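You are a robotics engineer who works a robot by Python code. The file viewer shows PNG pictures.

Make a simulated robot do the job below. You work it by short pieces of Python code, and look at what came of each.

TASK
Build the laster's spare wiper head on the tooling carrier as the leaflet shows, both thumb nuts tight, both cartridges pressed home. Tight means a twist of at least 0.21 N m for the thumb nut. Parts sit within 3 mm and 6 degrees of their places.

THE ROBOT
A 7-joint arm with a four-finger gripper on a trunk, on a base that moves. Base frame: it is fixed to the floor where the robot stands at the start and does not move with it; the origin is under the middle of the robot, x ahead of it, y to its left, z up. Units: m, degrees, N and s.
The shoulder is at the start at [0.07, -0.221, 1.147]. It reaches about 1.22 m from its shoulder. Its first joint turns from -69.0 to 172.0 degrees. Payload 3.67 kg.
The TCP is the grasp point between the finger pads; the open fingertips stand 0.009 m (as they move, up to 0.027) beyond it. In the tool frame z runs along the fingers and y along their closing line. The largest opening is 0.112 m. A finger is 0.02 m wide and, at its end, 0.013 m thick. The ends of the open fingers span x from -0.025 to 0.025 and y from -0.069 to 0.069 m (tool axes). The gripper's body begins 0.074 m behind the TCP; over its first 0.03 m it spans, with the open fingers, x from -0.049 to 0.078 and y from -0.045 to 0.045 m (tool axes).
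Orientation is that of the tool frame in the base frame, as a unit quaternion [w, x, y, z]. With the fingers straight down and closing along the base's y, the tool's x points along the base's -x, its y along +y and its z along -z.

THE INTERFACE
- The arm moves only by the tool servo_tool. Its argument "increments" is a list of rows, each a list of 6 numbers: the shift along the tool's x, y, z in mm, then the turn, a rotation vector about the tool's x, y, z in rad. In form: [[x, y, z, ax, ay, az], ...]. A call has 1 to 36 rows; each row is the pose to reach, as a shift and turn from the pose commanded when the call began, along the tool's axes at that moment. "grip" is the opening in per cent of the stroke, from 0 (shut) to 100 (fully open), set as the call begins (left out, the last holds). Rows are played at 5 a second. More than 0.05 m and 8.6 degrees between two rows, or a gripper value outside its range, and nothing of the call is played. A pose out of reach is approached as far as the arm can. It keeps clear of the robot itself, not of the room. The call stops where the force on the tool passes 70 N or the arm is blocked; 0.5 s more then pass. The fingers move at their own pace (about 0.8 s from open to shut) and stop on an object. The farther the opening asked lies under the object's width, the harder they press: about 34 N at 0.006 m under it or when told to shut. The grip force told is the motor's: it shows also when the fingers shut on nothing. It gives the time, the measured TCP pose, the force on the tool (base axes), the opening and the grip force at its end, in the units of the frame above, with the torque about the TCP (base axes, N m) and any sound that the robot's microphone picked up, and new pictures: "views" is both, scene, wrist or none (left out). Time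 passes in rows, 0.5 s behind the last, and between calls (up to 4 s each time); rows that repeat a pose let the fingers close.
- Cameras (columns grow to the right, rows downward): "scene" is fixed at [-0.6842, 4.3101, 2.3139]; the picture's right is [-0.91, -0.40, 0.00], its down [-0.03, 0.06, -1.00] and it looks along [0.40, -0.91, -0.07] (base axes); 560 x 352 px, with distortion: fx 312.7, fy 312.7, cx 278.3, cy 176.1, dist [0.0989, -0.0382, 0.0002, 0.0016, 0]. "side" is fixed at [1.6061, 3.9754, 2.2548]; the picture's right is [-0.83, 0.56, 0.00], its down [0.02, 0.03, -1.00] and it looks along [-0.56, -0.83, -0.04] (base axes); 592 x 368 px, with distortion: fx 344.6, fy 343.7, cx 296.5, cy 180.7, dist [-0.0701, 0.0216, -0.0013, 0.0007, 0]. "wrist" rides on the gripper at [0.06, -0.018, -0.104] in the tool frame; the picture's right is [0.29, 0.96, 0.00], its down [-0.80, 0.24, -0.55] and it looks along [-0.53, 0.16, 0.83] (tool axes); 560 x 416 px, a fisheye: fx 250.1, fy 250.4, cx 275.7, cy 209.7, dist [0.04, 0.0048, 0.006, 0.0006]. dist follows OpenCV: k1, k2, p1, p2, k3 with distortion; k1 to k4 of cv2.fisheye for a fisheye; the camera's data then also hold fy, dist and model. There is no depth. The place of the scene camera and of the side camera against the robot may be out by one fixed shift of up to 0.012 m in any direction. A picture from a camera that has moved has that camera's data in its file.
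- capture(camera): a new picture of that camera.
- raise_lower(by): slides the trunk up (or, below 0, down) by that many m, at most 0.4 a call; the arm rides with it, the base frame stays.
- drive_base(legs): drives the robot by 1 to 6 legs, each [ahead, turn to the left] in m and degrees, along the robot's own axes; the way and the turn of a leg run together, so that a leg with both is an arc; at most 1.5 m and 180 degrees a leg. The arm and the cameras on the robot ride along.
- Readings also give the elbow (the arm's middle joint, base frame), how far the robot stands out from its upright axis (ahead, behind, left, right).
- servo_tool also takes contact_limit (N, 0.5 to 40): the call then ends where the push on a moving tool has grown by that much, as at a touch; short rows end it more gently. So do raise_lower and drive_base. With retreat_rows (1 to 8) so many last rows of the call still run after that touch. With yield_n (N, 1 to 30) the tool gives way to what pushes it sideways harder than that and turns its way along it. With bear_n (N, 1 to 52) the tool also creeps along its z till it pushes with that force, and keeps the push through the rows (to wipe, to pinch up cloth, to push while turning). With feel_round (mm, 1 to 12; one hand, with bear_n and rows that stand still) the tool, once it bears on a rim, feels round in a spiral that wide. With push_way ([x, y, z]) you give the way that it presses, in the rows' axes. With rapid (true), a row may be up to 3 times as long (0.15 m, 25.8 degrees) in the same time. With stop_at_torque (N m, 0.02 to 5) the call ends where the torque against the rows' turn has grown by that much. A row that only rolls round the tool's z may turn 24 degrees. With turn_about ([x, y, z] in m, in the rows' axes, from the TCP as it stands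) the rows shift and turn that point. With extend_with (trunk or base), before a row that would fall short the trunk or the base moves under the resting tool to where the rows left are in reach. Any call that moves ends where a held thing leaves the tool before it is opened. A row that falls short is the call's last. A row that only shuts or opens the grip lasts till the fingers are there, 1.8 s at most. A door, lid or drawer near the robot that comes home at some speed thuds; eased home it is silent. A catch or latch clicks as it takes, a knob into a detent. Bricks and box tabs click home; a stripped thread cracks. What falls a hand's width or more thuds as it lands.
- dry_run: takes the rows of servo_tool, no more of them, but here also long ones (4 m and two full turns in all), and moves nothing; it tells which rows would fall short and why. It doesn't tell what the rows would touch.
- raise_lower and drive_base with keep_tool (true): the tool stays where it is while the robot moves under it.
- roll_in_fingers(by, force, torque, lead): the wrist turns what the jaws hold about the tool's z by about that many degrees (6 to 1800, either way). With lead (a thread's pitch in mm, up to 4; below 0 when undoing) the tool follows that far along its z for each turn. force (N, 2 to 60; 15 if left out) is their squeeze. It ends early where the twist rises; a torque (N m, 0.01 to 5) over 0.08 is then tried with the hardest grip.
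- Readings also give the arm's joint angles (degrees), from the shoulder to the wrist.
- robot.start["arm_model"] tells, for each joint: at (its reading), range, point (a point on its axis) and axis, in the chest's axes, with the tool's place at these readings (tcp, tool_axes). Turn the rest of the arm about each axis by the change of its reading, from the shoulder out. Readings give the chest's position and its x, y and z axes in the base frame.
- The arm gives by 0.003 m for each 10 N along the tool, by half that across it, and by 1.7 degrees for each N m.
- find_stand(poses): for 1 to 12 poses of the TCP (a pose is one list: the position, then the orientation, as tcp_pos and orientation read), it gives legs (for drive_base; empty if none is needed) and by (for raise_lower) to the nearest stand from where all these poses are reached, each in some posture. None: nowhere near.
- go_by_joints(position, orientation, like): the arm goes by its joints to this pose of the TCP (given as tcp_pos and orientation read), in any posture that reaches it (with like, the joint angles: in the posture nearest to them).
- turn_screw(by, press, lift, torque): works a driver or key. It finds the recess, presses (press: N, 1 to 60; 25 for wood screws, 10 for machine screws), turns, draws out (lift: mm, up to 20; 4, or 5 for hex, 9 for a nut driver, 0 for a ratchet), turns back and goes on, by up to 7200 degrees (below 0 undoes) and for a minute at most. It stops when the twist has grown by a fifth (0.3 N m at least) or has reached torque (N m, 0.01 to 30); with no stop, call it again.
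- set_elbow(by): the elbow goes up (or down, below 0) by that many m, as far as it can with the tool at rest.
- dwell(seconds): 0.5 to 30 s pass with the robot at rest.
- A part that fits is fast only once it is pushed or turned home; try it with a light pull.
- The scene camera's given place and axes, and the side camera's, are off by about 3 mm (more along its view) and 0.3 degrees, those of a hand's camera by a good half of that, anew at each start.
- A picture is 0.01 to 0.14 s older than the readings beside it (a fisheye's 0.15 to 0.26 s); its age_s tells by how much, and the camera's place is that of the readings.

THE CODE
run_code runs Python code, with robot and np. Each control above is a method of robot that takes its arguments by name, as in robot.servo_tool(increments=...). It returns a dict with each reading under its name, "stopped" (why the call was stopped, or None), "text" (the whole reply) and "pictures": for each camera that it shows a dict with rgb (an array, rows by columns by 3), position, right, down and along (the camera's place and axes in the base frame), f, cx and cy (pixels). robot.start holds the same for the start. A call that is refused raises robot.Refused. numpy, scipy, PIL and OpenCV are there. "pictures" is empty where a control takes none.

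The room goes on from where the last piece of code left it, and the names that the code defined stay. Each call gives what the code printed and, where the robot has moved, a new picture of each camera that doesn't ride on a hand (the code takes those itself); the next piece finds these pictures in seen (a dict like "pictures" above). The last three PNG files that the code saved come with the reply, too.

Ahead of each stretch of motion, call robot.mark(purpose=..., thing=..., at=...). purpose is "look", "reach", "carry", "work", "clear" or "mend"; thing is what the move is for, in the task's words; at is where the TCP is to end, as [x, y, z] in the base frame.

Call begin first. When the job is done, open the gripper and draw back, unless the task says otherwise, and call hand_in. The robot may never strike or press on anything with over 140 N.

Request:
begin()

```text
The code runs in /workdir/runs/start0.
time: 0.0
tcp_pos: [0.4861, 0.2325, 1.1867]
orientation: [0.001, 0.0, 1.0, 0.0]
ft_force: [0.0, 0.0, -0.2]
torque: [0.01, 0.0, 0.0]
grip_width: 0.1119
grip_force: 0.2
joint angles: [167.6, -12.0, 46.7, 104.8, -1.2, -58.0, 48.5]
elbow: [0.2028, -0.0882, 1.6341]
trunk travel left (down, up): [-0.595, 0.245]
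robot x, y, heading: [0.001, 0.0004, -0.2]
stands out: [0.553, 0.28, 0.31, 0.301]
chest position: [-0.0006, 0.001, 1.1472]
chest axes: [[1.0, 0.0, -0.0001], [0.0, 1.0, 0.0], [0.0001, 0.0, 1.0]]
at 0 s; pictures: scene, side
```

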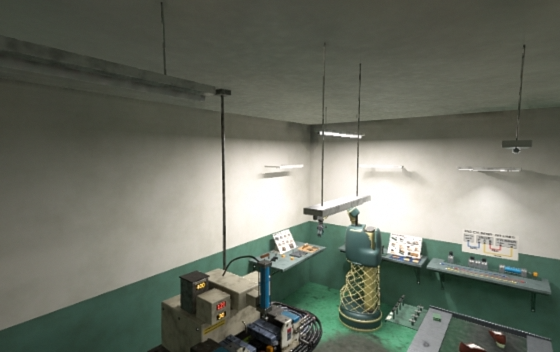

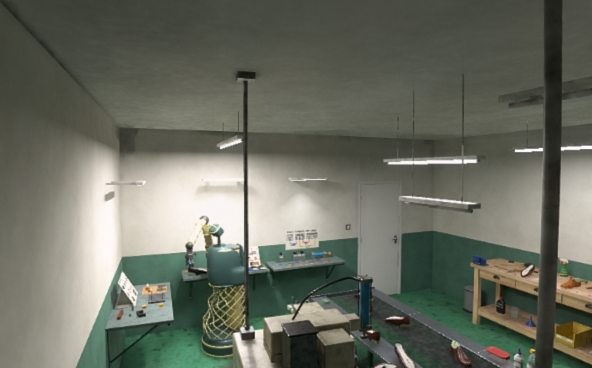

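```python
from PIL import Image
import cv2, json
s=robot.start
for k,v in s.items():
    if k not in('pictures',): print(k, v)
for k,v in s['pictures'].items(): print(k,{a:b for a,b in v.items() if a!='rgb'})
def save(p,name,scale=2,crop=None):
    im=p['rgb'] if isinstance(p,dict) else p
    if crop: im=im[crop[1]:crop[3],crop[0]:crop[2]]
    im=cv2.resize(im,None,fx=scale,fy=scale,interpolation=cv2.INTER_CUBIC)
    Image.fromarray(im).save(name)
r=robot.capture(camera='wrist')
print(r.keys()); w=r['pictures']['wrist']; print({a:b for a,b in w.items() if a!='rgb'})
save(w,'w.png')
save(s['pictures']['scene'],'a.png',5,(250,180,560,352))
save(s['pictures']['side'],'b.png',5,(90,190,370,368))
```

```text
stopped None
text time: 0.0
tcp_pos: [0.4861, 0.2325, 1.1867]
orientation: [0.001, 0.0, 1.0, 0.0]
ft_force: [0.0, 0.0, -0.2]
torque: [0.01, 0.0, 0.0]
grip_width: 0.1119
grip_force: 0.2
joint angles: [167.6, -12.0, 46.7, 104.8, -1.2, -58.0, 48.5]
elbow: [0.2028, -0.0882, 1.6341]
trunk travel left (down, up): [-0.595, 0.245]
robot x, y, heading: [0.001, 0.0004, -0.2]
stands out: [0.553, 0.28, 0.31, 0.301]
chest position: [-0.0006, 0.001, 1.1472]
chest axes: [[1.0, 0.0, -0.0001], [0.0, 1.0, 0.0], [0.0001, 0.0, 1.0]]
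time 0.0
tcp_pos [0.4861, 0.2325, 1.1867]
orientation [0.001, 0.0, 1.0, 0.0]
ft_force [0.0, 0.0, -0.2]
torque [0.01, 0.0, 0.0]
grip_width 0.1119
grip_force 0.2
joint angles [167.6, -12.0, 46.7, 104.8, -1.2, -58.0, 48.5]
elbow [0.2028, -0.0882, 1.6341]
trunk travel left (down, up) [-0.595, 0.245]
robot x, y, heading [0.001, 0.0004, -0.2]
stands out [0.553, 0.28, 0.31, 0.301]
chest position [-0.0006, 0.001, 1.1472]
chest axes [[1.0, 0.0, -0.0001], [0.0, 1.0, 0.0], [0.0001, 0.0, 1.0]]
arm_model {'at': [167.56, -11.98, 46.74, 104.84, -1.2, -57.99, 48.53], 'range': [[-66.0, 170.0], [-23.0, 147.0], [-147.0, 147.0], [2.0, 144.0], [-164.0, 164.0], [-115.0, 115.0], [-172.0, 172.0]], 'point': [[0.0699, -0.1361, 0.0001], [0.0699, -0.2214, 0.0001], [0.1027, -0.189, 0.1491], [0.2027, -0.0874, 0.486], [0.3023, 0.0242, 0.4356], [0.4856, 0.2316, 0.2626], [0.4856, 0.2316, 0.2076]], 'axis': [[0.0, -1.0, 0.0], [0.9766, 0.0, -0.2153], [0.2106, 0.2077, 0.9553], [-0.7418, 0.6704, 0.0177], [0.5616, 0.6354, -0.53], [0.7493, -0.6622, 0.0001], [0.0001, 0.0, -1.0]], 'slides': [False, False, False, False, False, False, False], 'tcp': [0.4856, 0.2316, 0.0411], 'tool_axes': [[-1.0, 0.0, -0.0001], [0.0, 1.0, 0.0], [0.0001, 0.0, -1.0]]}
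scene {'position': array([-0.6842,  4.3101,  2.3139]), 'right': array([-0.9147, -0.4042,  0.    ]), 'down': array([-0.0284,  0.0643, -0.9975]), 'along': array([ 0.4032, -0.9124, -0.0703]), 'f': 312.7, 'cx': 278.3, 'cy': 176.1, 'fy': 312.7, 'dist': array([ 0.0989, -0.0382,  0.0002,  0.0016,  0.    ]), 'model': 'radial', 'age_s': 0.04}
wrist {'position': array([0.4276, 0.2122, 1.2917]), 'right': array([-0.2884,  0.9575, -0.001 ]), 'down': array([0.7973, 0.2408, 0.5535]), 'along': array([ 0.5303,  0.1589, -0.8328]), 'f': 250.1, 'cx': 275.7, 'cy': 209.7, 'fy': 250.4, 'dist': array([0.04  , 0.0048, 0.006 , 0.0006]), 'model': 'fisheye', 'age_s': 0.185}
side {'position': array([1.6061, 3.9754, 2.2548]), 'right': array([-0.8282,  0.5605,  0.    ]), 'down': array([ 0.0196,  0.029 , -0.9994]), 'along': array([-0.5602, -0.8277, -0.035 ]), 'f': 344.6, 'cx': 296.5, 'cy': 180.7, 'fy': 343.7, 'dist': array([-0.0701,  0.0216, -0.0013,  0.0007,  0.    ]), 'model': 'radial', 'age_s': 0.031}
dict_keys(['stopped', 'text', 'taken', 'pictures'])
{'position': array([0.4276, 0.2122, 1.2917]), 'right': array([-0.2884,  0.9575, -0.001 ]), 'down': array([0.7973, 0.2408, 0.5535]), 'along': array([ 0.5303,  0.1589, -0.8328]), 'f': 250.1, 'cx': 275.7, 'cy': 209.7, 'fy': 250.4, 'dist': array([0.04  , 0.0048, 0.006 , 0.0006]), 'model': 'fisheye', 'age_s': 0.185}
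at 0 s; pictures: w.png, a.png, b.png
```

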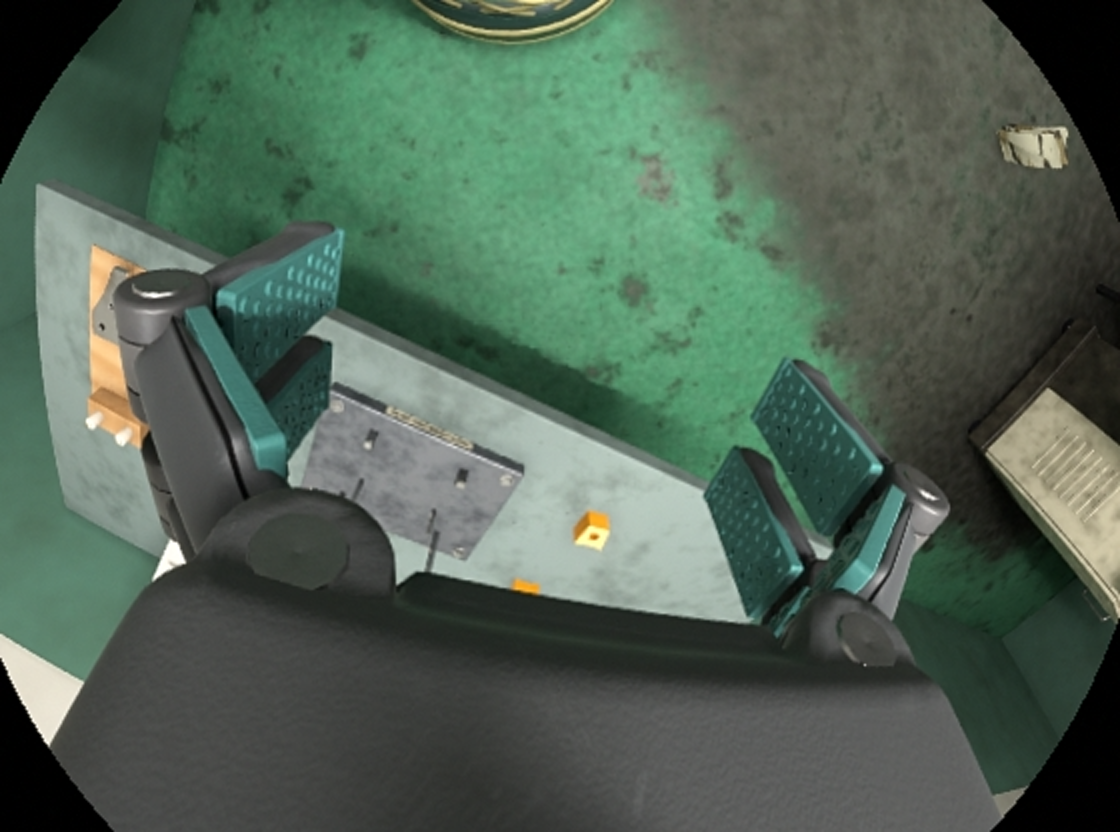

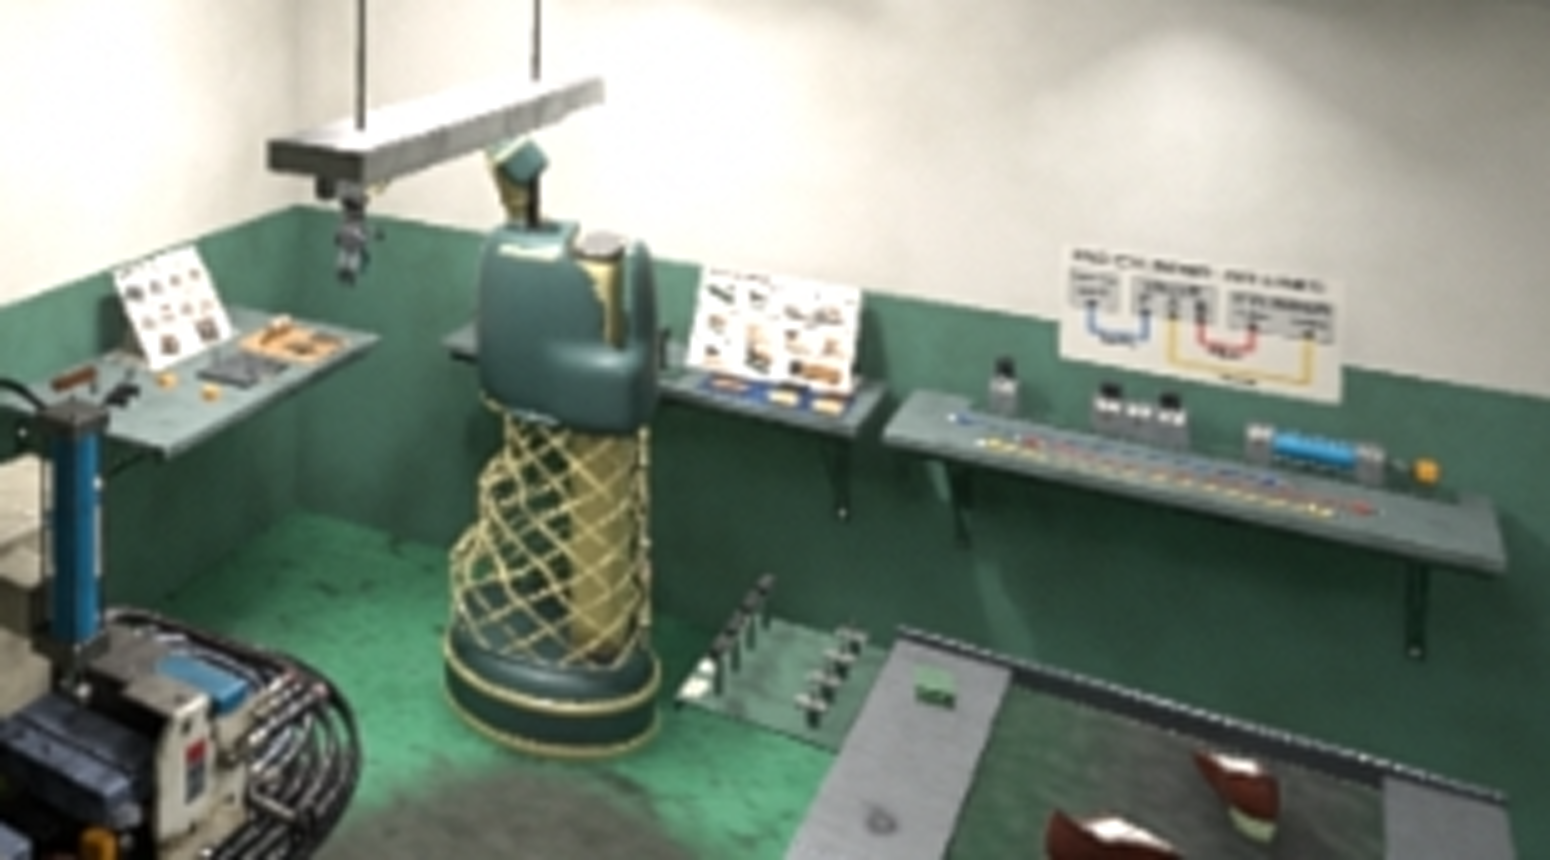

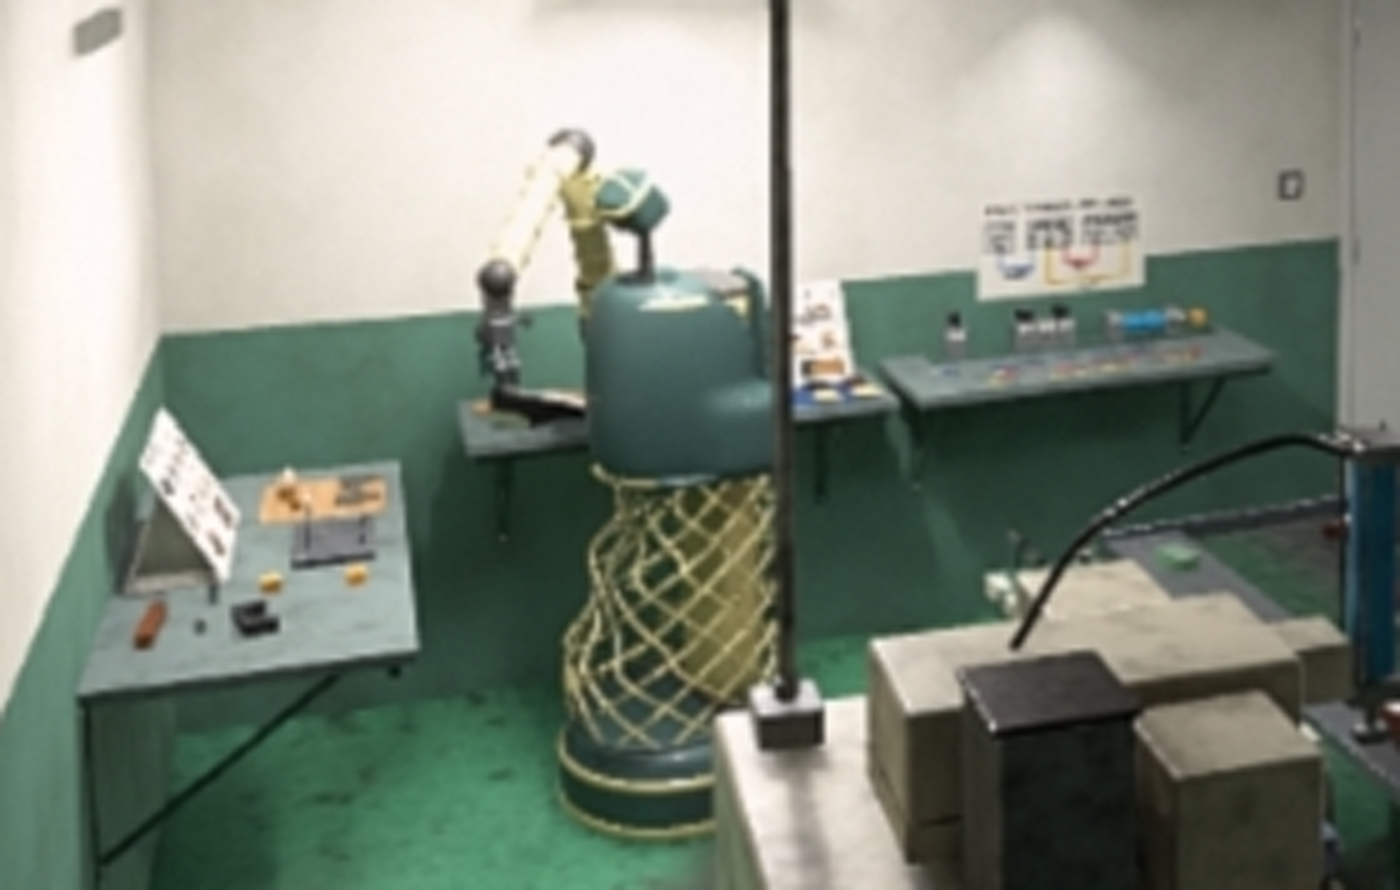

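```python
from scipy.spatial.transform import Rotation as Rot, Slerp
def K(p): return np.array([[p['f'],0,p['cx']],[0,p['fy'],p['cy']],[0,0,1.]])
def Rc(p):
    M=np.array([p['right'],p['down'],p['along']]).T
    u,_,vt=np.linalg.svd(M); return u@vt
def ray(p,uv):
    uv=np.array(uv,float).reshape(-1,1,2)
    if p['model']=='fisheye':
        x=(uv[:,0,0]-p['cx'])/p['f']; y=(uv[:,0,1]-p['cy'])/p['fy']
        td=np.hypot(x,y); t=td.copy(); k=p['dist']
        for _ in range(30): t=td/(1+k[0]*t**2+k[1]*t**4+k[2]*t**6+k[3]*t**8)
        sc=np.sin(t)/np.maximum(td,1e-9)
        d=np.c_[x*sc,y*sc,np.cos(t)]
    else:
        n=cv2.undistortPoints(uv,K(p),np.array(p['dist']))[:,0]
        d=np.c_[n,np.ones(len(n))]; d/=np.linalg.norm(d,axis=1)[:,None]
    return (d@Rc(p).T).squeeze()
def proj(p,X):
    X=np.array(X,float).reshape(-1,3); c=(X-p['position'])@Rc(p)
    if p['model']=='fisheye':
        r=np.hypot(c[:,0],c[:,1]); t=np.arctan2(r,c[:,2]); k=p['dist']
        td=t*(1+k[0]*t**2+k[1]*t**4+k[2]*t**6+k[3]*t**8); sc=td/np.maximum(r,1e-12)
        return np.c_[p['cx']+p['f']*c[:,0]*sc,p['cy']+p['fy']*c[:,1]*sc].squeeze()
    return cv2.projectPoints(c,np.zeros(3),np.zeros(3),K(p),np.array(p['dist']))[0][:,0].squeeze()
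def onz(p,uv,z):
    d=np.atleast_2d(ray(p,uv)); t=(z-p['position'][2])/d[:,2]
    return (p['position']+d*t[:,None]).squeeze()
def tri(*obs):
    A=np.zeros((3,3));b=np.zeros(3)
    for p,uv in obs:
        d=ray(p,uv);M=np.eye(3)-np.outer(d,d);A+=M;b+=M@p['position']
    X=np.linalg.solve(A,b)
    return X.round(4),[np.round(proj(p,X)-uv,1).tolist() for p,uv in obs]
np.set_printoptions(suppress=True,precision=4)
sc0=s['pictures']['scene'];sd0=s['pictures']['side'];w0=w
A=lambda x,y:(sc0,np.array([250+(x+.5)/5-.5,180+(y+.5)/5-.5]))
B=lambda x,y:(sd0,np.array([90+(x+.5)/5-.5,190+(y+.5)/5-.5]))
W=lambda x,y:(w0,np.array([(x+.5)/2-.5,(y+.5)/2-.5]))
print('nut1',tri(A(211,392),B(357,575),W(593,531)))
print('nut2',tri(A(168,379),B(271,581)))
print('corner right front',tri(A(378,338),B(399,463),W(38,185)))
print('corner left front',tri(A(166,446),B(417,650)))
print('leaf TL',tri(A(110,270),B(139,462)))
print('leaf TR',tri(A(194,246),B(163,408)))
print('leaf BL',tri(A(152,371),B(224,583)))
print('leaf BR',tri(A(234,336),B(241,514)))
print('tray FR',tri(A(350,343),B(385,477),W(92,246)))
```

```text
nut1 (array([0.845 , 0.386 , 0.8773]), [[0.3, 1.4], [0.2, -1.1], [-1.4, 4.5]])
nut2 (array([1.0038, 0.327 , 0.88  ]), [[-0.2, 1.0], [-0.1, -1.4]])
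corner right front (array([ 0.5793, -0.3455,  0.8603]), [[0.2, 1.2], [0.3, -1.1], [-1.4, 4.5]])
corner left front (array([0.8248, 0.7651, 0.8637]), [[-0.2, 1.3], [-0.1, -1.8]])
leaf TL (array([1.2287, 0.2295, 1.1398]), [[-0.2, 1.1], [-0.1, -1.6]])
leaf TR (array([ 1.1334, -0.1898,  1.1274]), [[-0.1, 1.0], [-0.1, -1.4]])
leaf BL (array([1.0829, 0.2586, 0.8703]), [[-0.2, 1.1], [-0.1, -1.5]])
leaf BR (array([ 0.9842, -0.148 ,  0.871 ]), [[-0.2, 1.1], [-0.1, -1.5]])
tray FR (array([ 0.6385, -0.2536,  0.8628]), [[0.4, 1.2], [0.0, -1.2], [-0.3, 4.3]])
at 0 s; pictures: none, as the robot has not moved
```

```python
for n,uv in dict(c1=(333,388),c2=(523,472),c3=(468,560),pinR=(372,437),pinL=(462,477),studR=(361,483),studL=(434,513),tray1=(92,246),tray2=(90,410),nut=(593,531)).items():
    print(n,onz(*W(*uv),0.865))
def Rt(yaw=0,tilt=0,roll=0):
    # fingers down; yaw about base z; tilt>0 points the fingers ahead (away from camera side)
    return (Rot.from_euler('z',yaw,degrees=True)*Rot.from_euler('y',-tilt,degrees=True)*Rot.from_euler('y',180,degrees=True)*Rot.from_euler('z',roll,degrees=True))
def q(R): x=R.as_quat(); return [x[3],x[0],x[1],x[2]]
def fq(o): return Rot.from_quat([o[1],o[2],o[3],o[0]])
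P=[[1.0,.327,.88],[.845,.386,.88],[.8,.15,.88],[.68,-.2,.87],[.86,-.2,.9]]
print(robot.find_stand(poses=[p+q(Rt(-12.5)) for p in P]))
am=s['arm_model']
def fk(j):
    T=np.eye(4);pts=[]
    for i in range(7):
        p=np.array(am['point'][i]);a=np.array(am['axis'][i]);a/=np.linalg.norm(a)
        pts.append(T[:3,:3]@p+T[:3,3])
        R=Rot.from_rotvec(a*np.radians(j[i]-am['at'][i])).as_matrix()
        M=np.eye(4);M[:3,:3]=R;M[:3,3]=p-R@p;T=T@M
    return T[:3,:3]@np.array(am['tcp'])+T[:3,3],T[:3,:3]@np.array(am['tool_axes']).T,pts
save(w0,'w.png',5,(10,80,330,310))
```

```text
c1 [0.727 0.064 0.865]
c2 [0.7746 0.2829 0.865 ]
c3 [0.9416 0.2519 0.865 ]
pinR [0.7775 0.1121 0.865 ]
pinL [0.8023 0.219  0.865 ]
studR [0.8499 0.1038 0.865 ]
studL [0.8692 0.1964 0.865 ]
tray1 [ 0.6269 -0.2488  0.865 ]
tray2 [ 0.8639 -0.3067  0.865 ]
nut [0.841  0.3889 0.865 ]
{'stopped': None, 'text': 'legs: [[0.0, 45.0], [0.2121, 0.0], [0.0, -30.0]]\nby: 0.0', 'legs': [[0.0, 45.0], [0.2121, 0.0], [0.0, -30.0]], 'by': 0.0, 'pictures': {}}
at 0 s; pictures: scene, side, w.png
```

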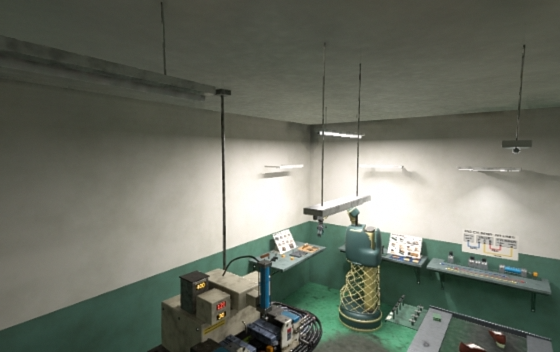

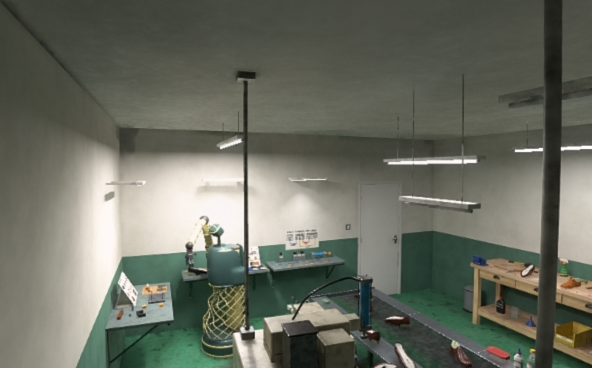

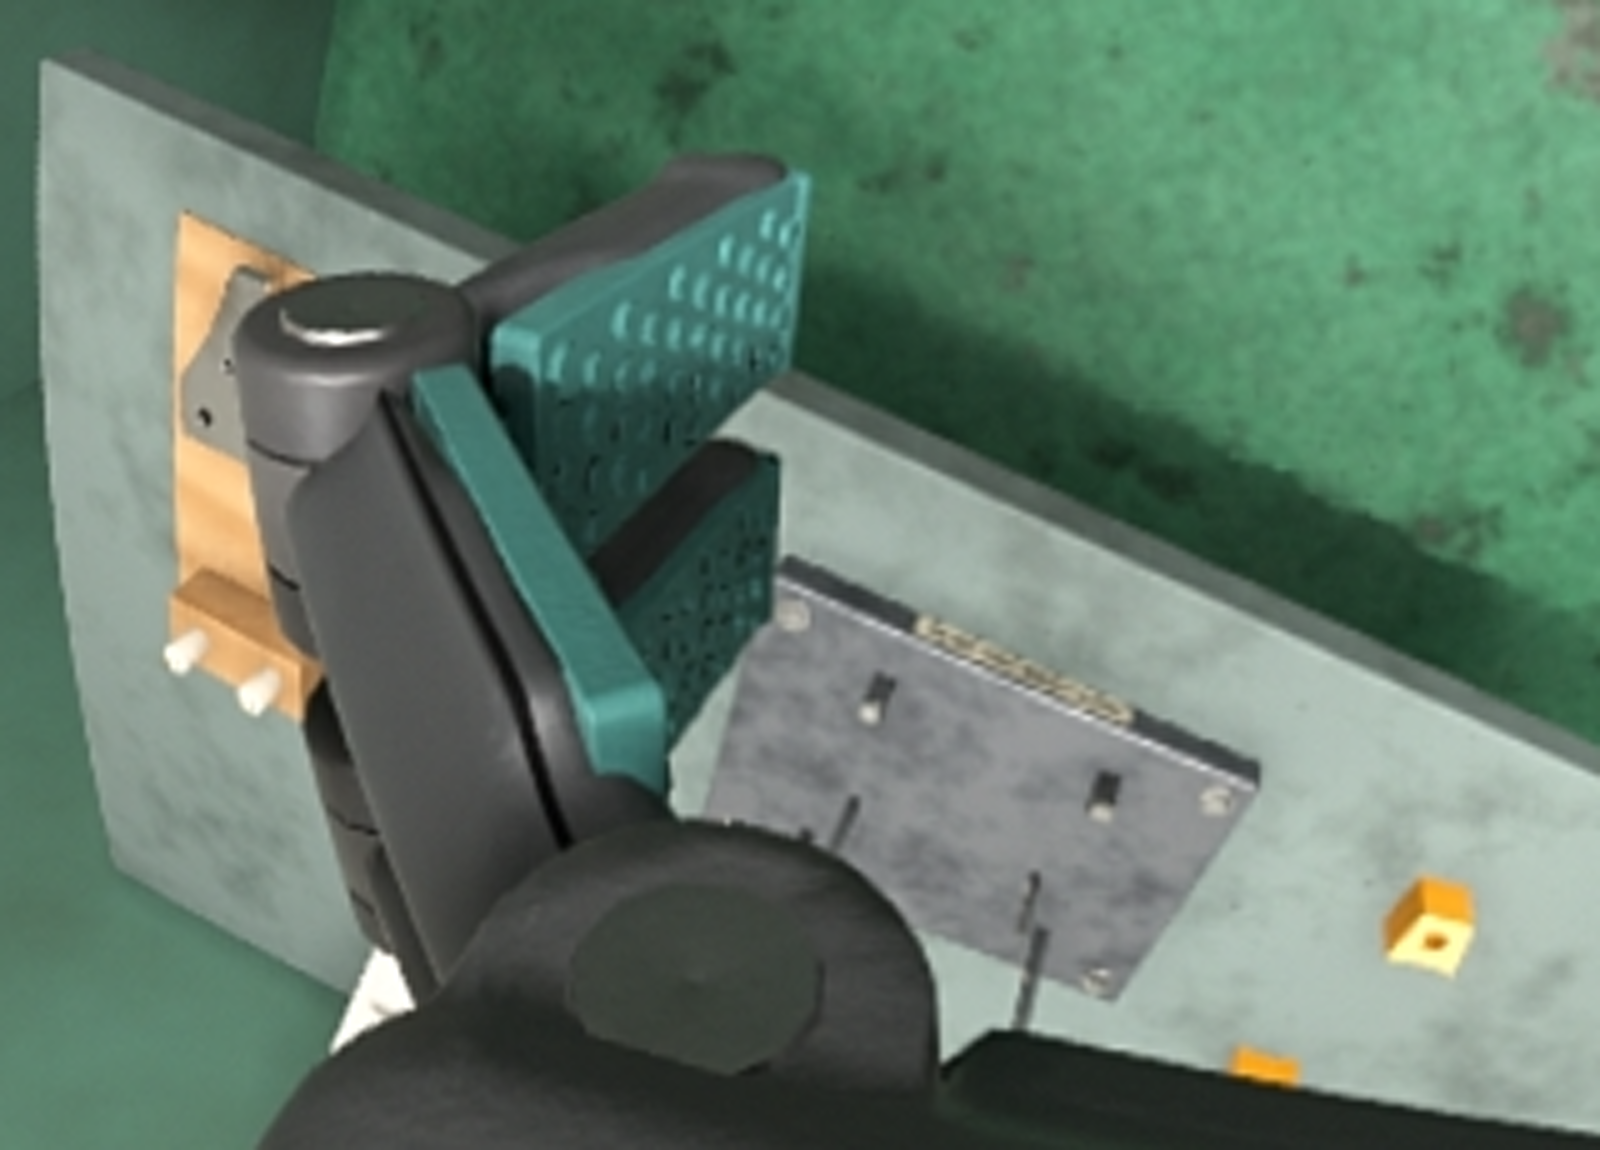

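```python
from scipy.optimize import least_squares
rng_=np.array(am['range'])
def ik(p,R,base,j0=None):
    bx,by,h,cz=base
    Rb=Rot.from_euler('z',h,degrees=True)
    pl=Rb.inv().apply(np.array(p)-[bx,by,cz]);Rl=(Rb.inv()*R).as_matrix()
    j0=np.array(am['at'] if j0 is None else j0,float)
    mid=rng_.mean(1);hw=(rng_[:,1]-rng_[:,0])/2
    def f(j):
        t,M,pts=fk(j)
        return np.r_[(t-pl)*1000,Rot.from_matrix(M@Rl.T).as_rotvec()*300,((j-mid)/hw)**4*1.0, max(0,1.15-cz-pts[3][2])*10]
    r=least_squares(f,np.clip(j0,rng_[:,0]+1,rng_[:,1]-1),bounds=rng_.T,max_nfev=150)
    return r.x.round(0),round(np.linalg.norm(r.fun[:6]),1),round(min((r.x-rng_[:,0]).min(),(rng_[:,1]-r.x).min()))
for L,a,cz in[(0.14,15,1.147),(0.14,15,1.3),(0.17,15,1.3)]:
    t=np.radians(a);b=(L*np.sin(t)/t,L*(1-np.cos(t))/t,a,cz);print(b)
    for p in P: print(p,ik(p,Rt(-12.5),b))
```

```text
(np.float64(0.13840623012515169), np.float64(0.018221525877632077), 15, 1.147)
[1.0, 0.327, 0.88] (array([106.,   4.,  52.,  62., -56., -67.,  73.]), np.float64(0.0), 27)
[0.845, 0.386, 0.88] (array([106.,   4.,  61.,  80., -67., -67.,  95.]), np.float64(0.0), 27)
[0.8, 0.15, 0.88] (array([127.,  16.,  36., 111., -60., -45.,  91.]), np.float64(0.0), 33)
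[0.68, -0.2, 0.87] (array([147.,   7., -16., 139.,  20.,  -8., -10.]), np.float64(0.0), 5)
[0.86, -0.2, 0.9] (array([143.,  11., -13., 115.,  -1., -27.,  11.]), np.float64(0.0), 27)
(np.float64(0.13840623012515169), np.float64(0.018221525877632077), 15, 1.3)
[1.0, 0.327, 0.88] (array([ 95.,   1.,  49.,  57., -60., -60.,  73.]), np.float64(0.0), 24)
[0.845, 0.386, 0.88] (array([ 93.,   3.,  61.,  76., -79., -63.,  97.]), np.float64(0.0), 26)
[0.8, 0.15, 0.88] (array([114.,  12.,  33., 106., -72., -37., 100.]), np.float64(0.0), 35)
[0.68, -0.2, 0.87] (array([128.,  19.,  -9., 133.,  31.,   9., -23.]), np.float64(0.0), 11)
[0.86, -0.2, 0.9] (array([129.,  30.,   2., 112., -58., -24.,  59.]), np.float64(0.0), 32)
(np.float64(0.16806470800911277), np.float64(0.022126138565696094), 15, 1.3)
[1.0, 0.327, 0.88] (array([ 96.,   3.,  50.,  64., -63., -59.,  78.]), np.float64(0.0), 26)
[0.845, 0.386, 0.88] (array([ 95.,   3.,  59.,  80., -79., -61., 101.]), np.float64(0.0), 26)
[0.8, 0.15, 0.88] (array([114.,  13.,  33., 110., -77., -36., 106.]), np.float64(0.0), 34)
[0.68, -0.2, 0.87] (array([128.,  20.,  -9., 136.,  24.,  12., -17.]), np.float64(0.0), 8)
[0.86, -0.2, 0.9] (array([130.,  24.,  -4., 116., -46., -16.,  52.]), np.float64(0.0), 28)
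at 0 s; pictures: none, as the robot has not moved
```

```python
last=s
def show(r):
    global last; last=r
    print('\n'.join(l for l in r['text'].split('\n') if not l.startswith(('chest axes','stands out','trunk travel','elbow'))))
pics={}
def cap(n,scale=2,avg=4):
    ps=[robot.capture(camera='wrist')['pictures']['wrist'] for _ in range(avg)]
    p=dict(ps[-1]);p['rgb']=np.mean([x['rgb'] for x in ps],0).round().astype(np.uint8)
    p['tcp']=np.array(last['tcp_pos']);p['ori']=last['orientation'];p['gw']=last['grip_width']
    pics[n]=p;save(p,'w.png',scale);return p
robot.mark(purpose='reach',thing='wiper head parts and tooling carrier',at=[0.518,0.365,1.187])
show(robot.drive_base(legs=[[0.11,15]]))
cap('w1');
```

```text
time: 1.6
tcp_pos: [0.5172, 0.3649, 1.187]
orientation: [-0.001, -0.131, 0.991, 0.0]
ft_force: [-0.1, -0.1, 0.4]
torque: [0.0, 0.01, -0.02]
grip_width: 0.1119
grip_force: 0.0
joint angles: [167.6, -12.0, 46.8, 104.8, -1.2, -58.0, 48.5]
robot x, y, heading: [0.1042, 0.0174, 15.3]
chest position: [0.1086, 0.014, 1.1463]
at 2 s; pictures: scene, side, w.png
```

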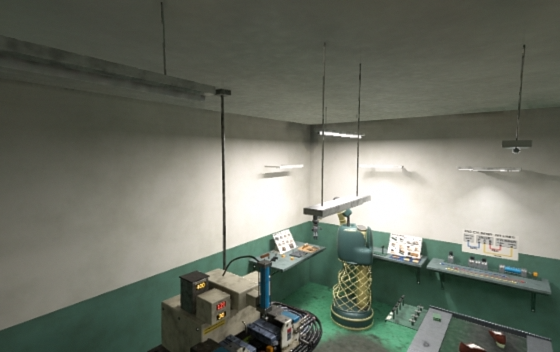

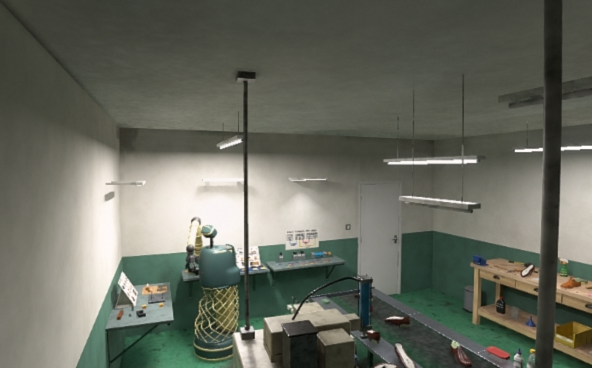

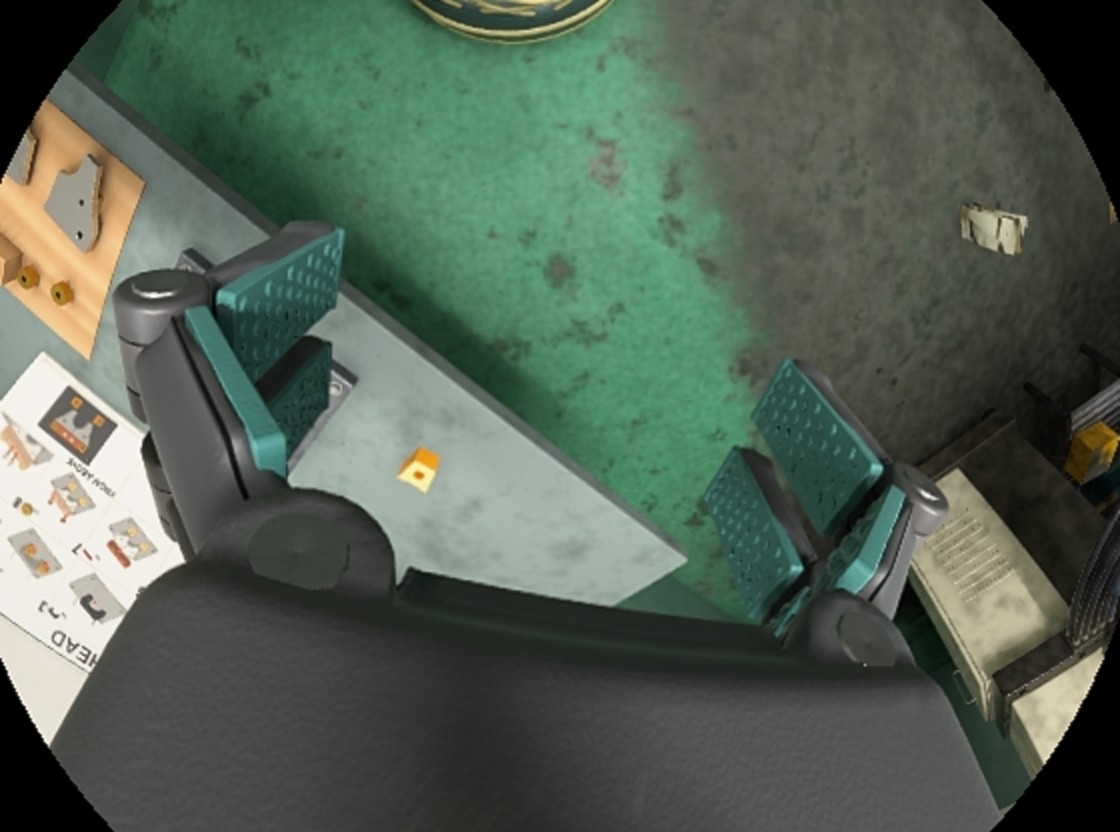

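```python
print('black',tri(A(121,392),B(254,618)),'brown',tri(A(73,378),B(151,622)),'small',tri(A(86,392),B(200,627)),'pin',tri(A(103,371),B(213,594)))
cmd=[np.array(last['tcp_pos']),fq(last['orientation'])]
def cur(): return np.array(last['tcp_pos']),fq(last['orientation'])
def rows_for(poses,base=None):
    p0,R0=base or cmd
    return [list(map(float,np.r_[R0.inv().apply(np.array(p)-p0)*1000,(R0.inv()*R).as_rotvec()])) for p,R in poses]
def path(wps,v=0.04,wv=7.0,start=None,blend=True):
    p0,R0=start or cmd
    ps=[np.array(p0)]+[np.array(p,float) for p,_ in wps];Rs=[R0]
    for _,R in wps: Rs.append(R if R is not None else Rs[-1])
    d=[max(np.linalg.norm(ps[i+1]-ps[i])/v,np.degrees((Rs[i].inv()*Rs[i+1]).magnitude())/wv,1e-3) for i in range(len(wps))]
    c=np.r_[0,np.cumsum(d)];T=c[-1]
    n=max(1,int(np.ceil(T+ (1.0 if T>0.6 else 0))))
    wts=np.ones(n)
    if n>=3: wts[0]=0.55;wts[-1]=0.45
    u=np.minimum(np.cumsum(wts)/wts.sum()*T,T)
    sl=Slerp(c,Rot.concatenate(Rs));ps=np.array(ps)
    return [(np.array([np.interp(x,c,ps[:,k]) for k in range(3)]),sl(x)) for x in u]
def sync():
    cmd[0],cmd[1]=cur()
def go(wps,v=0.04,wv=7.0,hold=0,quiet=False,**kw):
    po=path(wps,v,wv);po+= [po[-1]]*hold
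    r=robot.servo_tool(increments=rows_for(po),**kw)
    global last; last=r
    if not quiet: show(r)
    if r['stopped'] or 'bear_n' in kw or 'yield_n' in kw: sync()
    else:
        cmd[0],cmd[1]=po[-1]
        p,R=cur();print('err mm',((p-cmd[0])*1000).round(1),'deg',np.degrees((R*cmd[1].inv()).as_rotvec()).round(2))
    return r
def dry(wps,v=0.04,wv=7.):
    print(robot.dry_run(increments=rows_for(path(wps,v,wv)))['text'])
R0_=fq(s['orientation']);camT=R0_.inv().apply(w0['position']-np.array(s['tcp_pos']));camR=R0_.inv().as_matrix()@Rc(w0)
def vcam(p,R):
    c=dict(w0);M=R.as_matrix()@camR;c['position']=np.array(p)+R.apply(camT);c['right'],c['down'],c['along']=M.T;return c
leaf=np.array([[1.2287,0.2295,1.135],[1.1334,-0.1898,1.125],[0.9842,-0.148,0.865],[1.0829,0.2586,0.865]])
def preview(p,R,polys,name='p.png'):
    c=vcam(p,R);im=w0['rgb'].copy()
    for po in polys:
        po=np.array(po)
        if po.ndim==1: cv2.circle(im,tuple(proj(c,po).astype(int)),4,(255,0,255),-1);continue
        pts=np.concatenate([np.linspace(po[i],po[(i+1)%len(po)],10) for i in range(len(po))])
        cv2.polylines(im,[proj(c,pts).astype(np.int32)],True,(255,0,0),1)
    Image.fromarray(im).save(name)
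print(camT,camR)
items=[leaf,[1.07,.55,.87],[1.28,.52,.87],[1.,.327,.88],[.845,.386,.88],[.83,.15,.87],[.75,-.15,.86]]
preview([0.90,0.09,1.12],Rt(-12.5,38,-16),items,'p1.png')
preview([0.80,0.30,1.16],Rt(0,30,-10),items,'p2.png')
dry([([0.80,0.30,1.16],Rt(0,30,-10)),([0.90,0.09,1.12],Rt(-12.5,38,-16))])
```

```text
black (array([1.0669, 0.5078, 0.8864]), [[-0.2, 1.3], [-0.1, -1.8]]) brown (array([1.2413, 0.4475, 0.8891]), [[-0.2, 0.9], [-0.1, -1.3]]) small (array([1.1649, 0.52  , 0.8856]), [[-0.1, 0.6], [-0.0, -0.9]]) pin (array([1.1341, 0.4775, 0.9317]), [[-0.2, 0.9], [-0.1, -1.3]])
[ 0.0583 -0.0203 -0.1051] [[ 0.2884 -0.7984 -0.5286]
 [ 0.9575  0.2408  0.1589]
 [ 0.0004 -0.5519  0.8339]]
every row is in reach
at 2 s; pictures: scene, side, p1.png, p2.png
```

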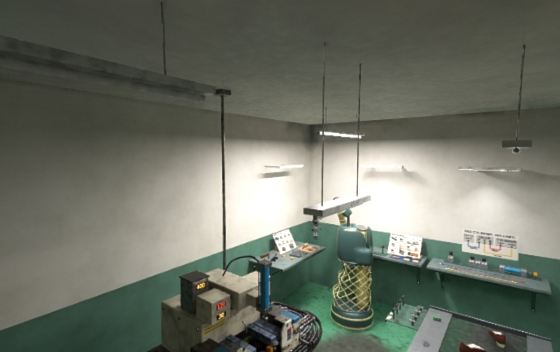

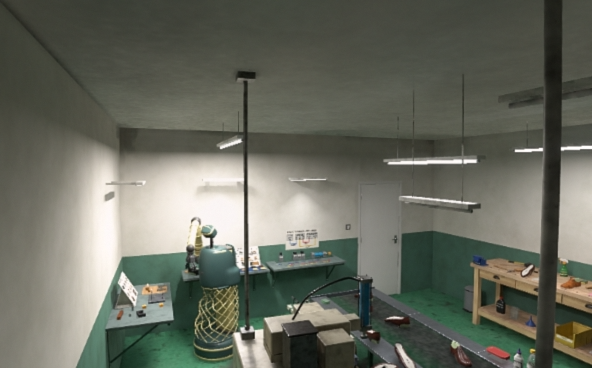

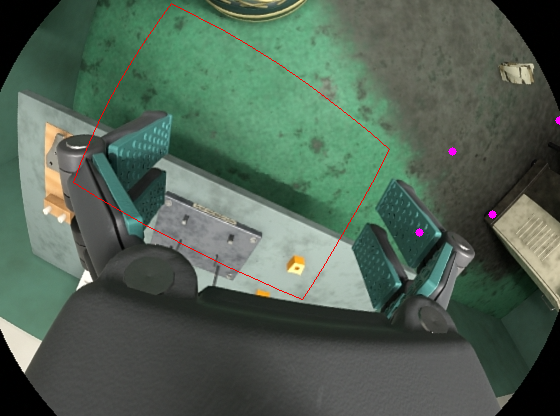

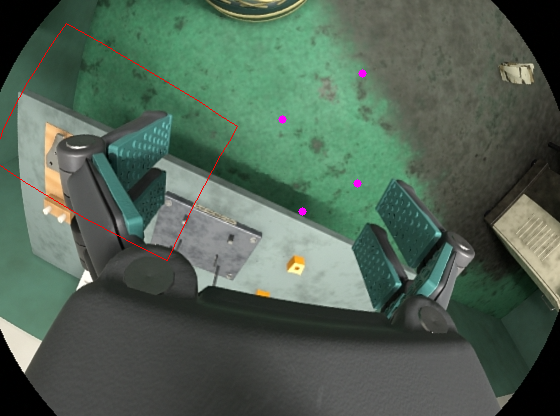

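```python
preview([0.88,0.08,1.12],Rt(-15,42,0),items,'p1.png')
preview([0.88,0.08,1.12],Rt(-20,42,0),items,'p2.png')
preview([0.76,0.175,1.14],Rt(-8,28,0),items,'p3.png')
```

```text
at 2 s; pictures: p1.png, p2.png, p3.png
```

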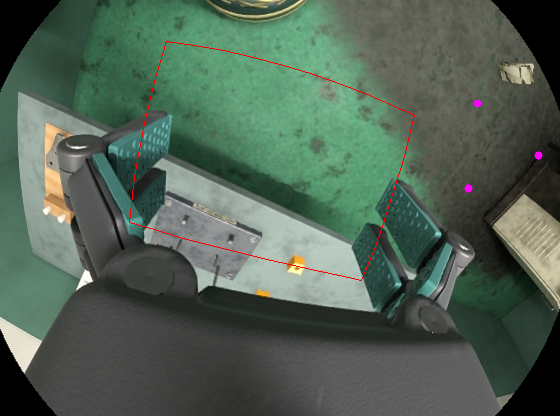

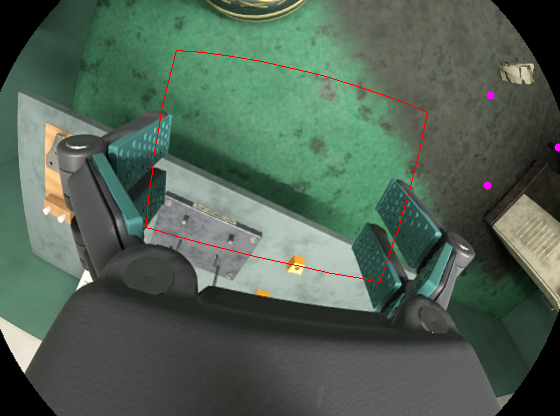

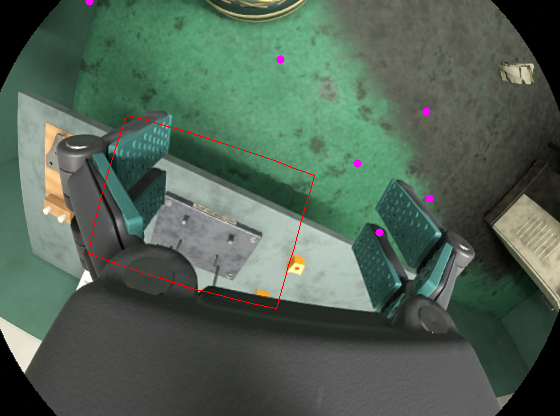

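```python
robot.mark(purpose='look',thing='leaflet',at=[0.885,0.08,1.13])
go([([0.74,0.20,1.15],Rt(-3,26,0))]);cap('w2');save(pics['w2'],'a.png',2.5)
go([([0.885,0.08,1.13],Rt(-18,45,0))]);cap('w3',avg=8)
def rect(p,o,ex,ey,wd,ht,res=0.0003):
    u,v=np.meshgrid(np.arange(0,wd,res),np.arange(0,ht,res))
    X=np.array(o)+u[...,None]*ex+v[...,None]*ey
    m=proj(p,X.reshape(-1,3)).reshape(u.shape+(2,)).astype(np.float32)
    return cv2.remap(p['rgb'],m[...,0],m[...,1],cv2.INTER_LANCZOS4)
ex=leaf[1]-leaf[0];ex[2]=0;ex/=np.linalg.norm(ex);ey=leaf[3]-leaf[0];ey-=ex*(ex@ey);ey/=np.linalg.norm(ey)
Image.fromarray(rect(pics['w3'],leaf[0]-.02*ex-.02*ey,ex,ey,.47,.36)).save('l.png')
```

```text
time: 3.5
tcp_pos: [0.7379, 0.1973, 1.151]
orientation: [0.223, 0.023, 0.974, -0.005]
ft_force: [0.4, -0.9, 0.1]
torque: [-0.04, 0.0, 0.02]
grip_width: 0.1119
grip_force: 0.0
joint angles: [165.6, -6.2, 28.1, 115.4, -35.5, -35.7, 73.0]
joints allow a turn about the tool's z of: [40.0, -270.0]
robot x, y, heading: [0.1037, 0.0172, 15.3]
chest position: [0.1062, 0.0137, 1.1466]
err mm [-2.1 -2.7  1. ] deg [0.04 0.21 0.3 ]
time: 5.3
tcp_pos: [0.8822, 0.079, 1.1308]
orientation: [0.378, 0.145, 0.913, -0.059]
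ft_force: [-0.2, -0.1, 0.0]
torque: [-0.01, 0.01, -0.01]
grip_width: 0.1119
grip_force: 0.0
joint angles: [159.1, -9.3, 13.1, 114.2, -70.8, -30.6, 109.3]
joints allow a turn about the tool's z of: [30.0, -280.0]
robot x, y, heading: [0.1086, 0.0149, 14.8]
chest position: [0.106, 0.014, 1.1466]
err mm [-2.8 -1.   0.8] deg [ 0.11  0.   -0.  ]
at 5 s; pictures: scene, side, a.png, w.png, l.png
```

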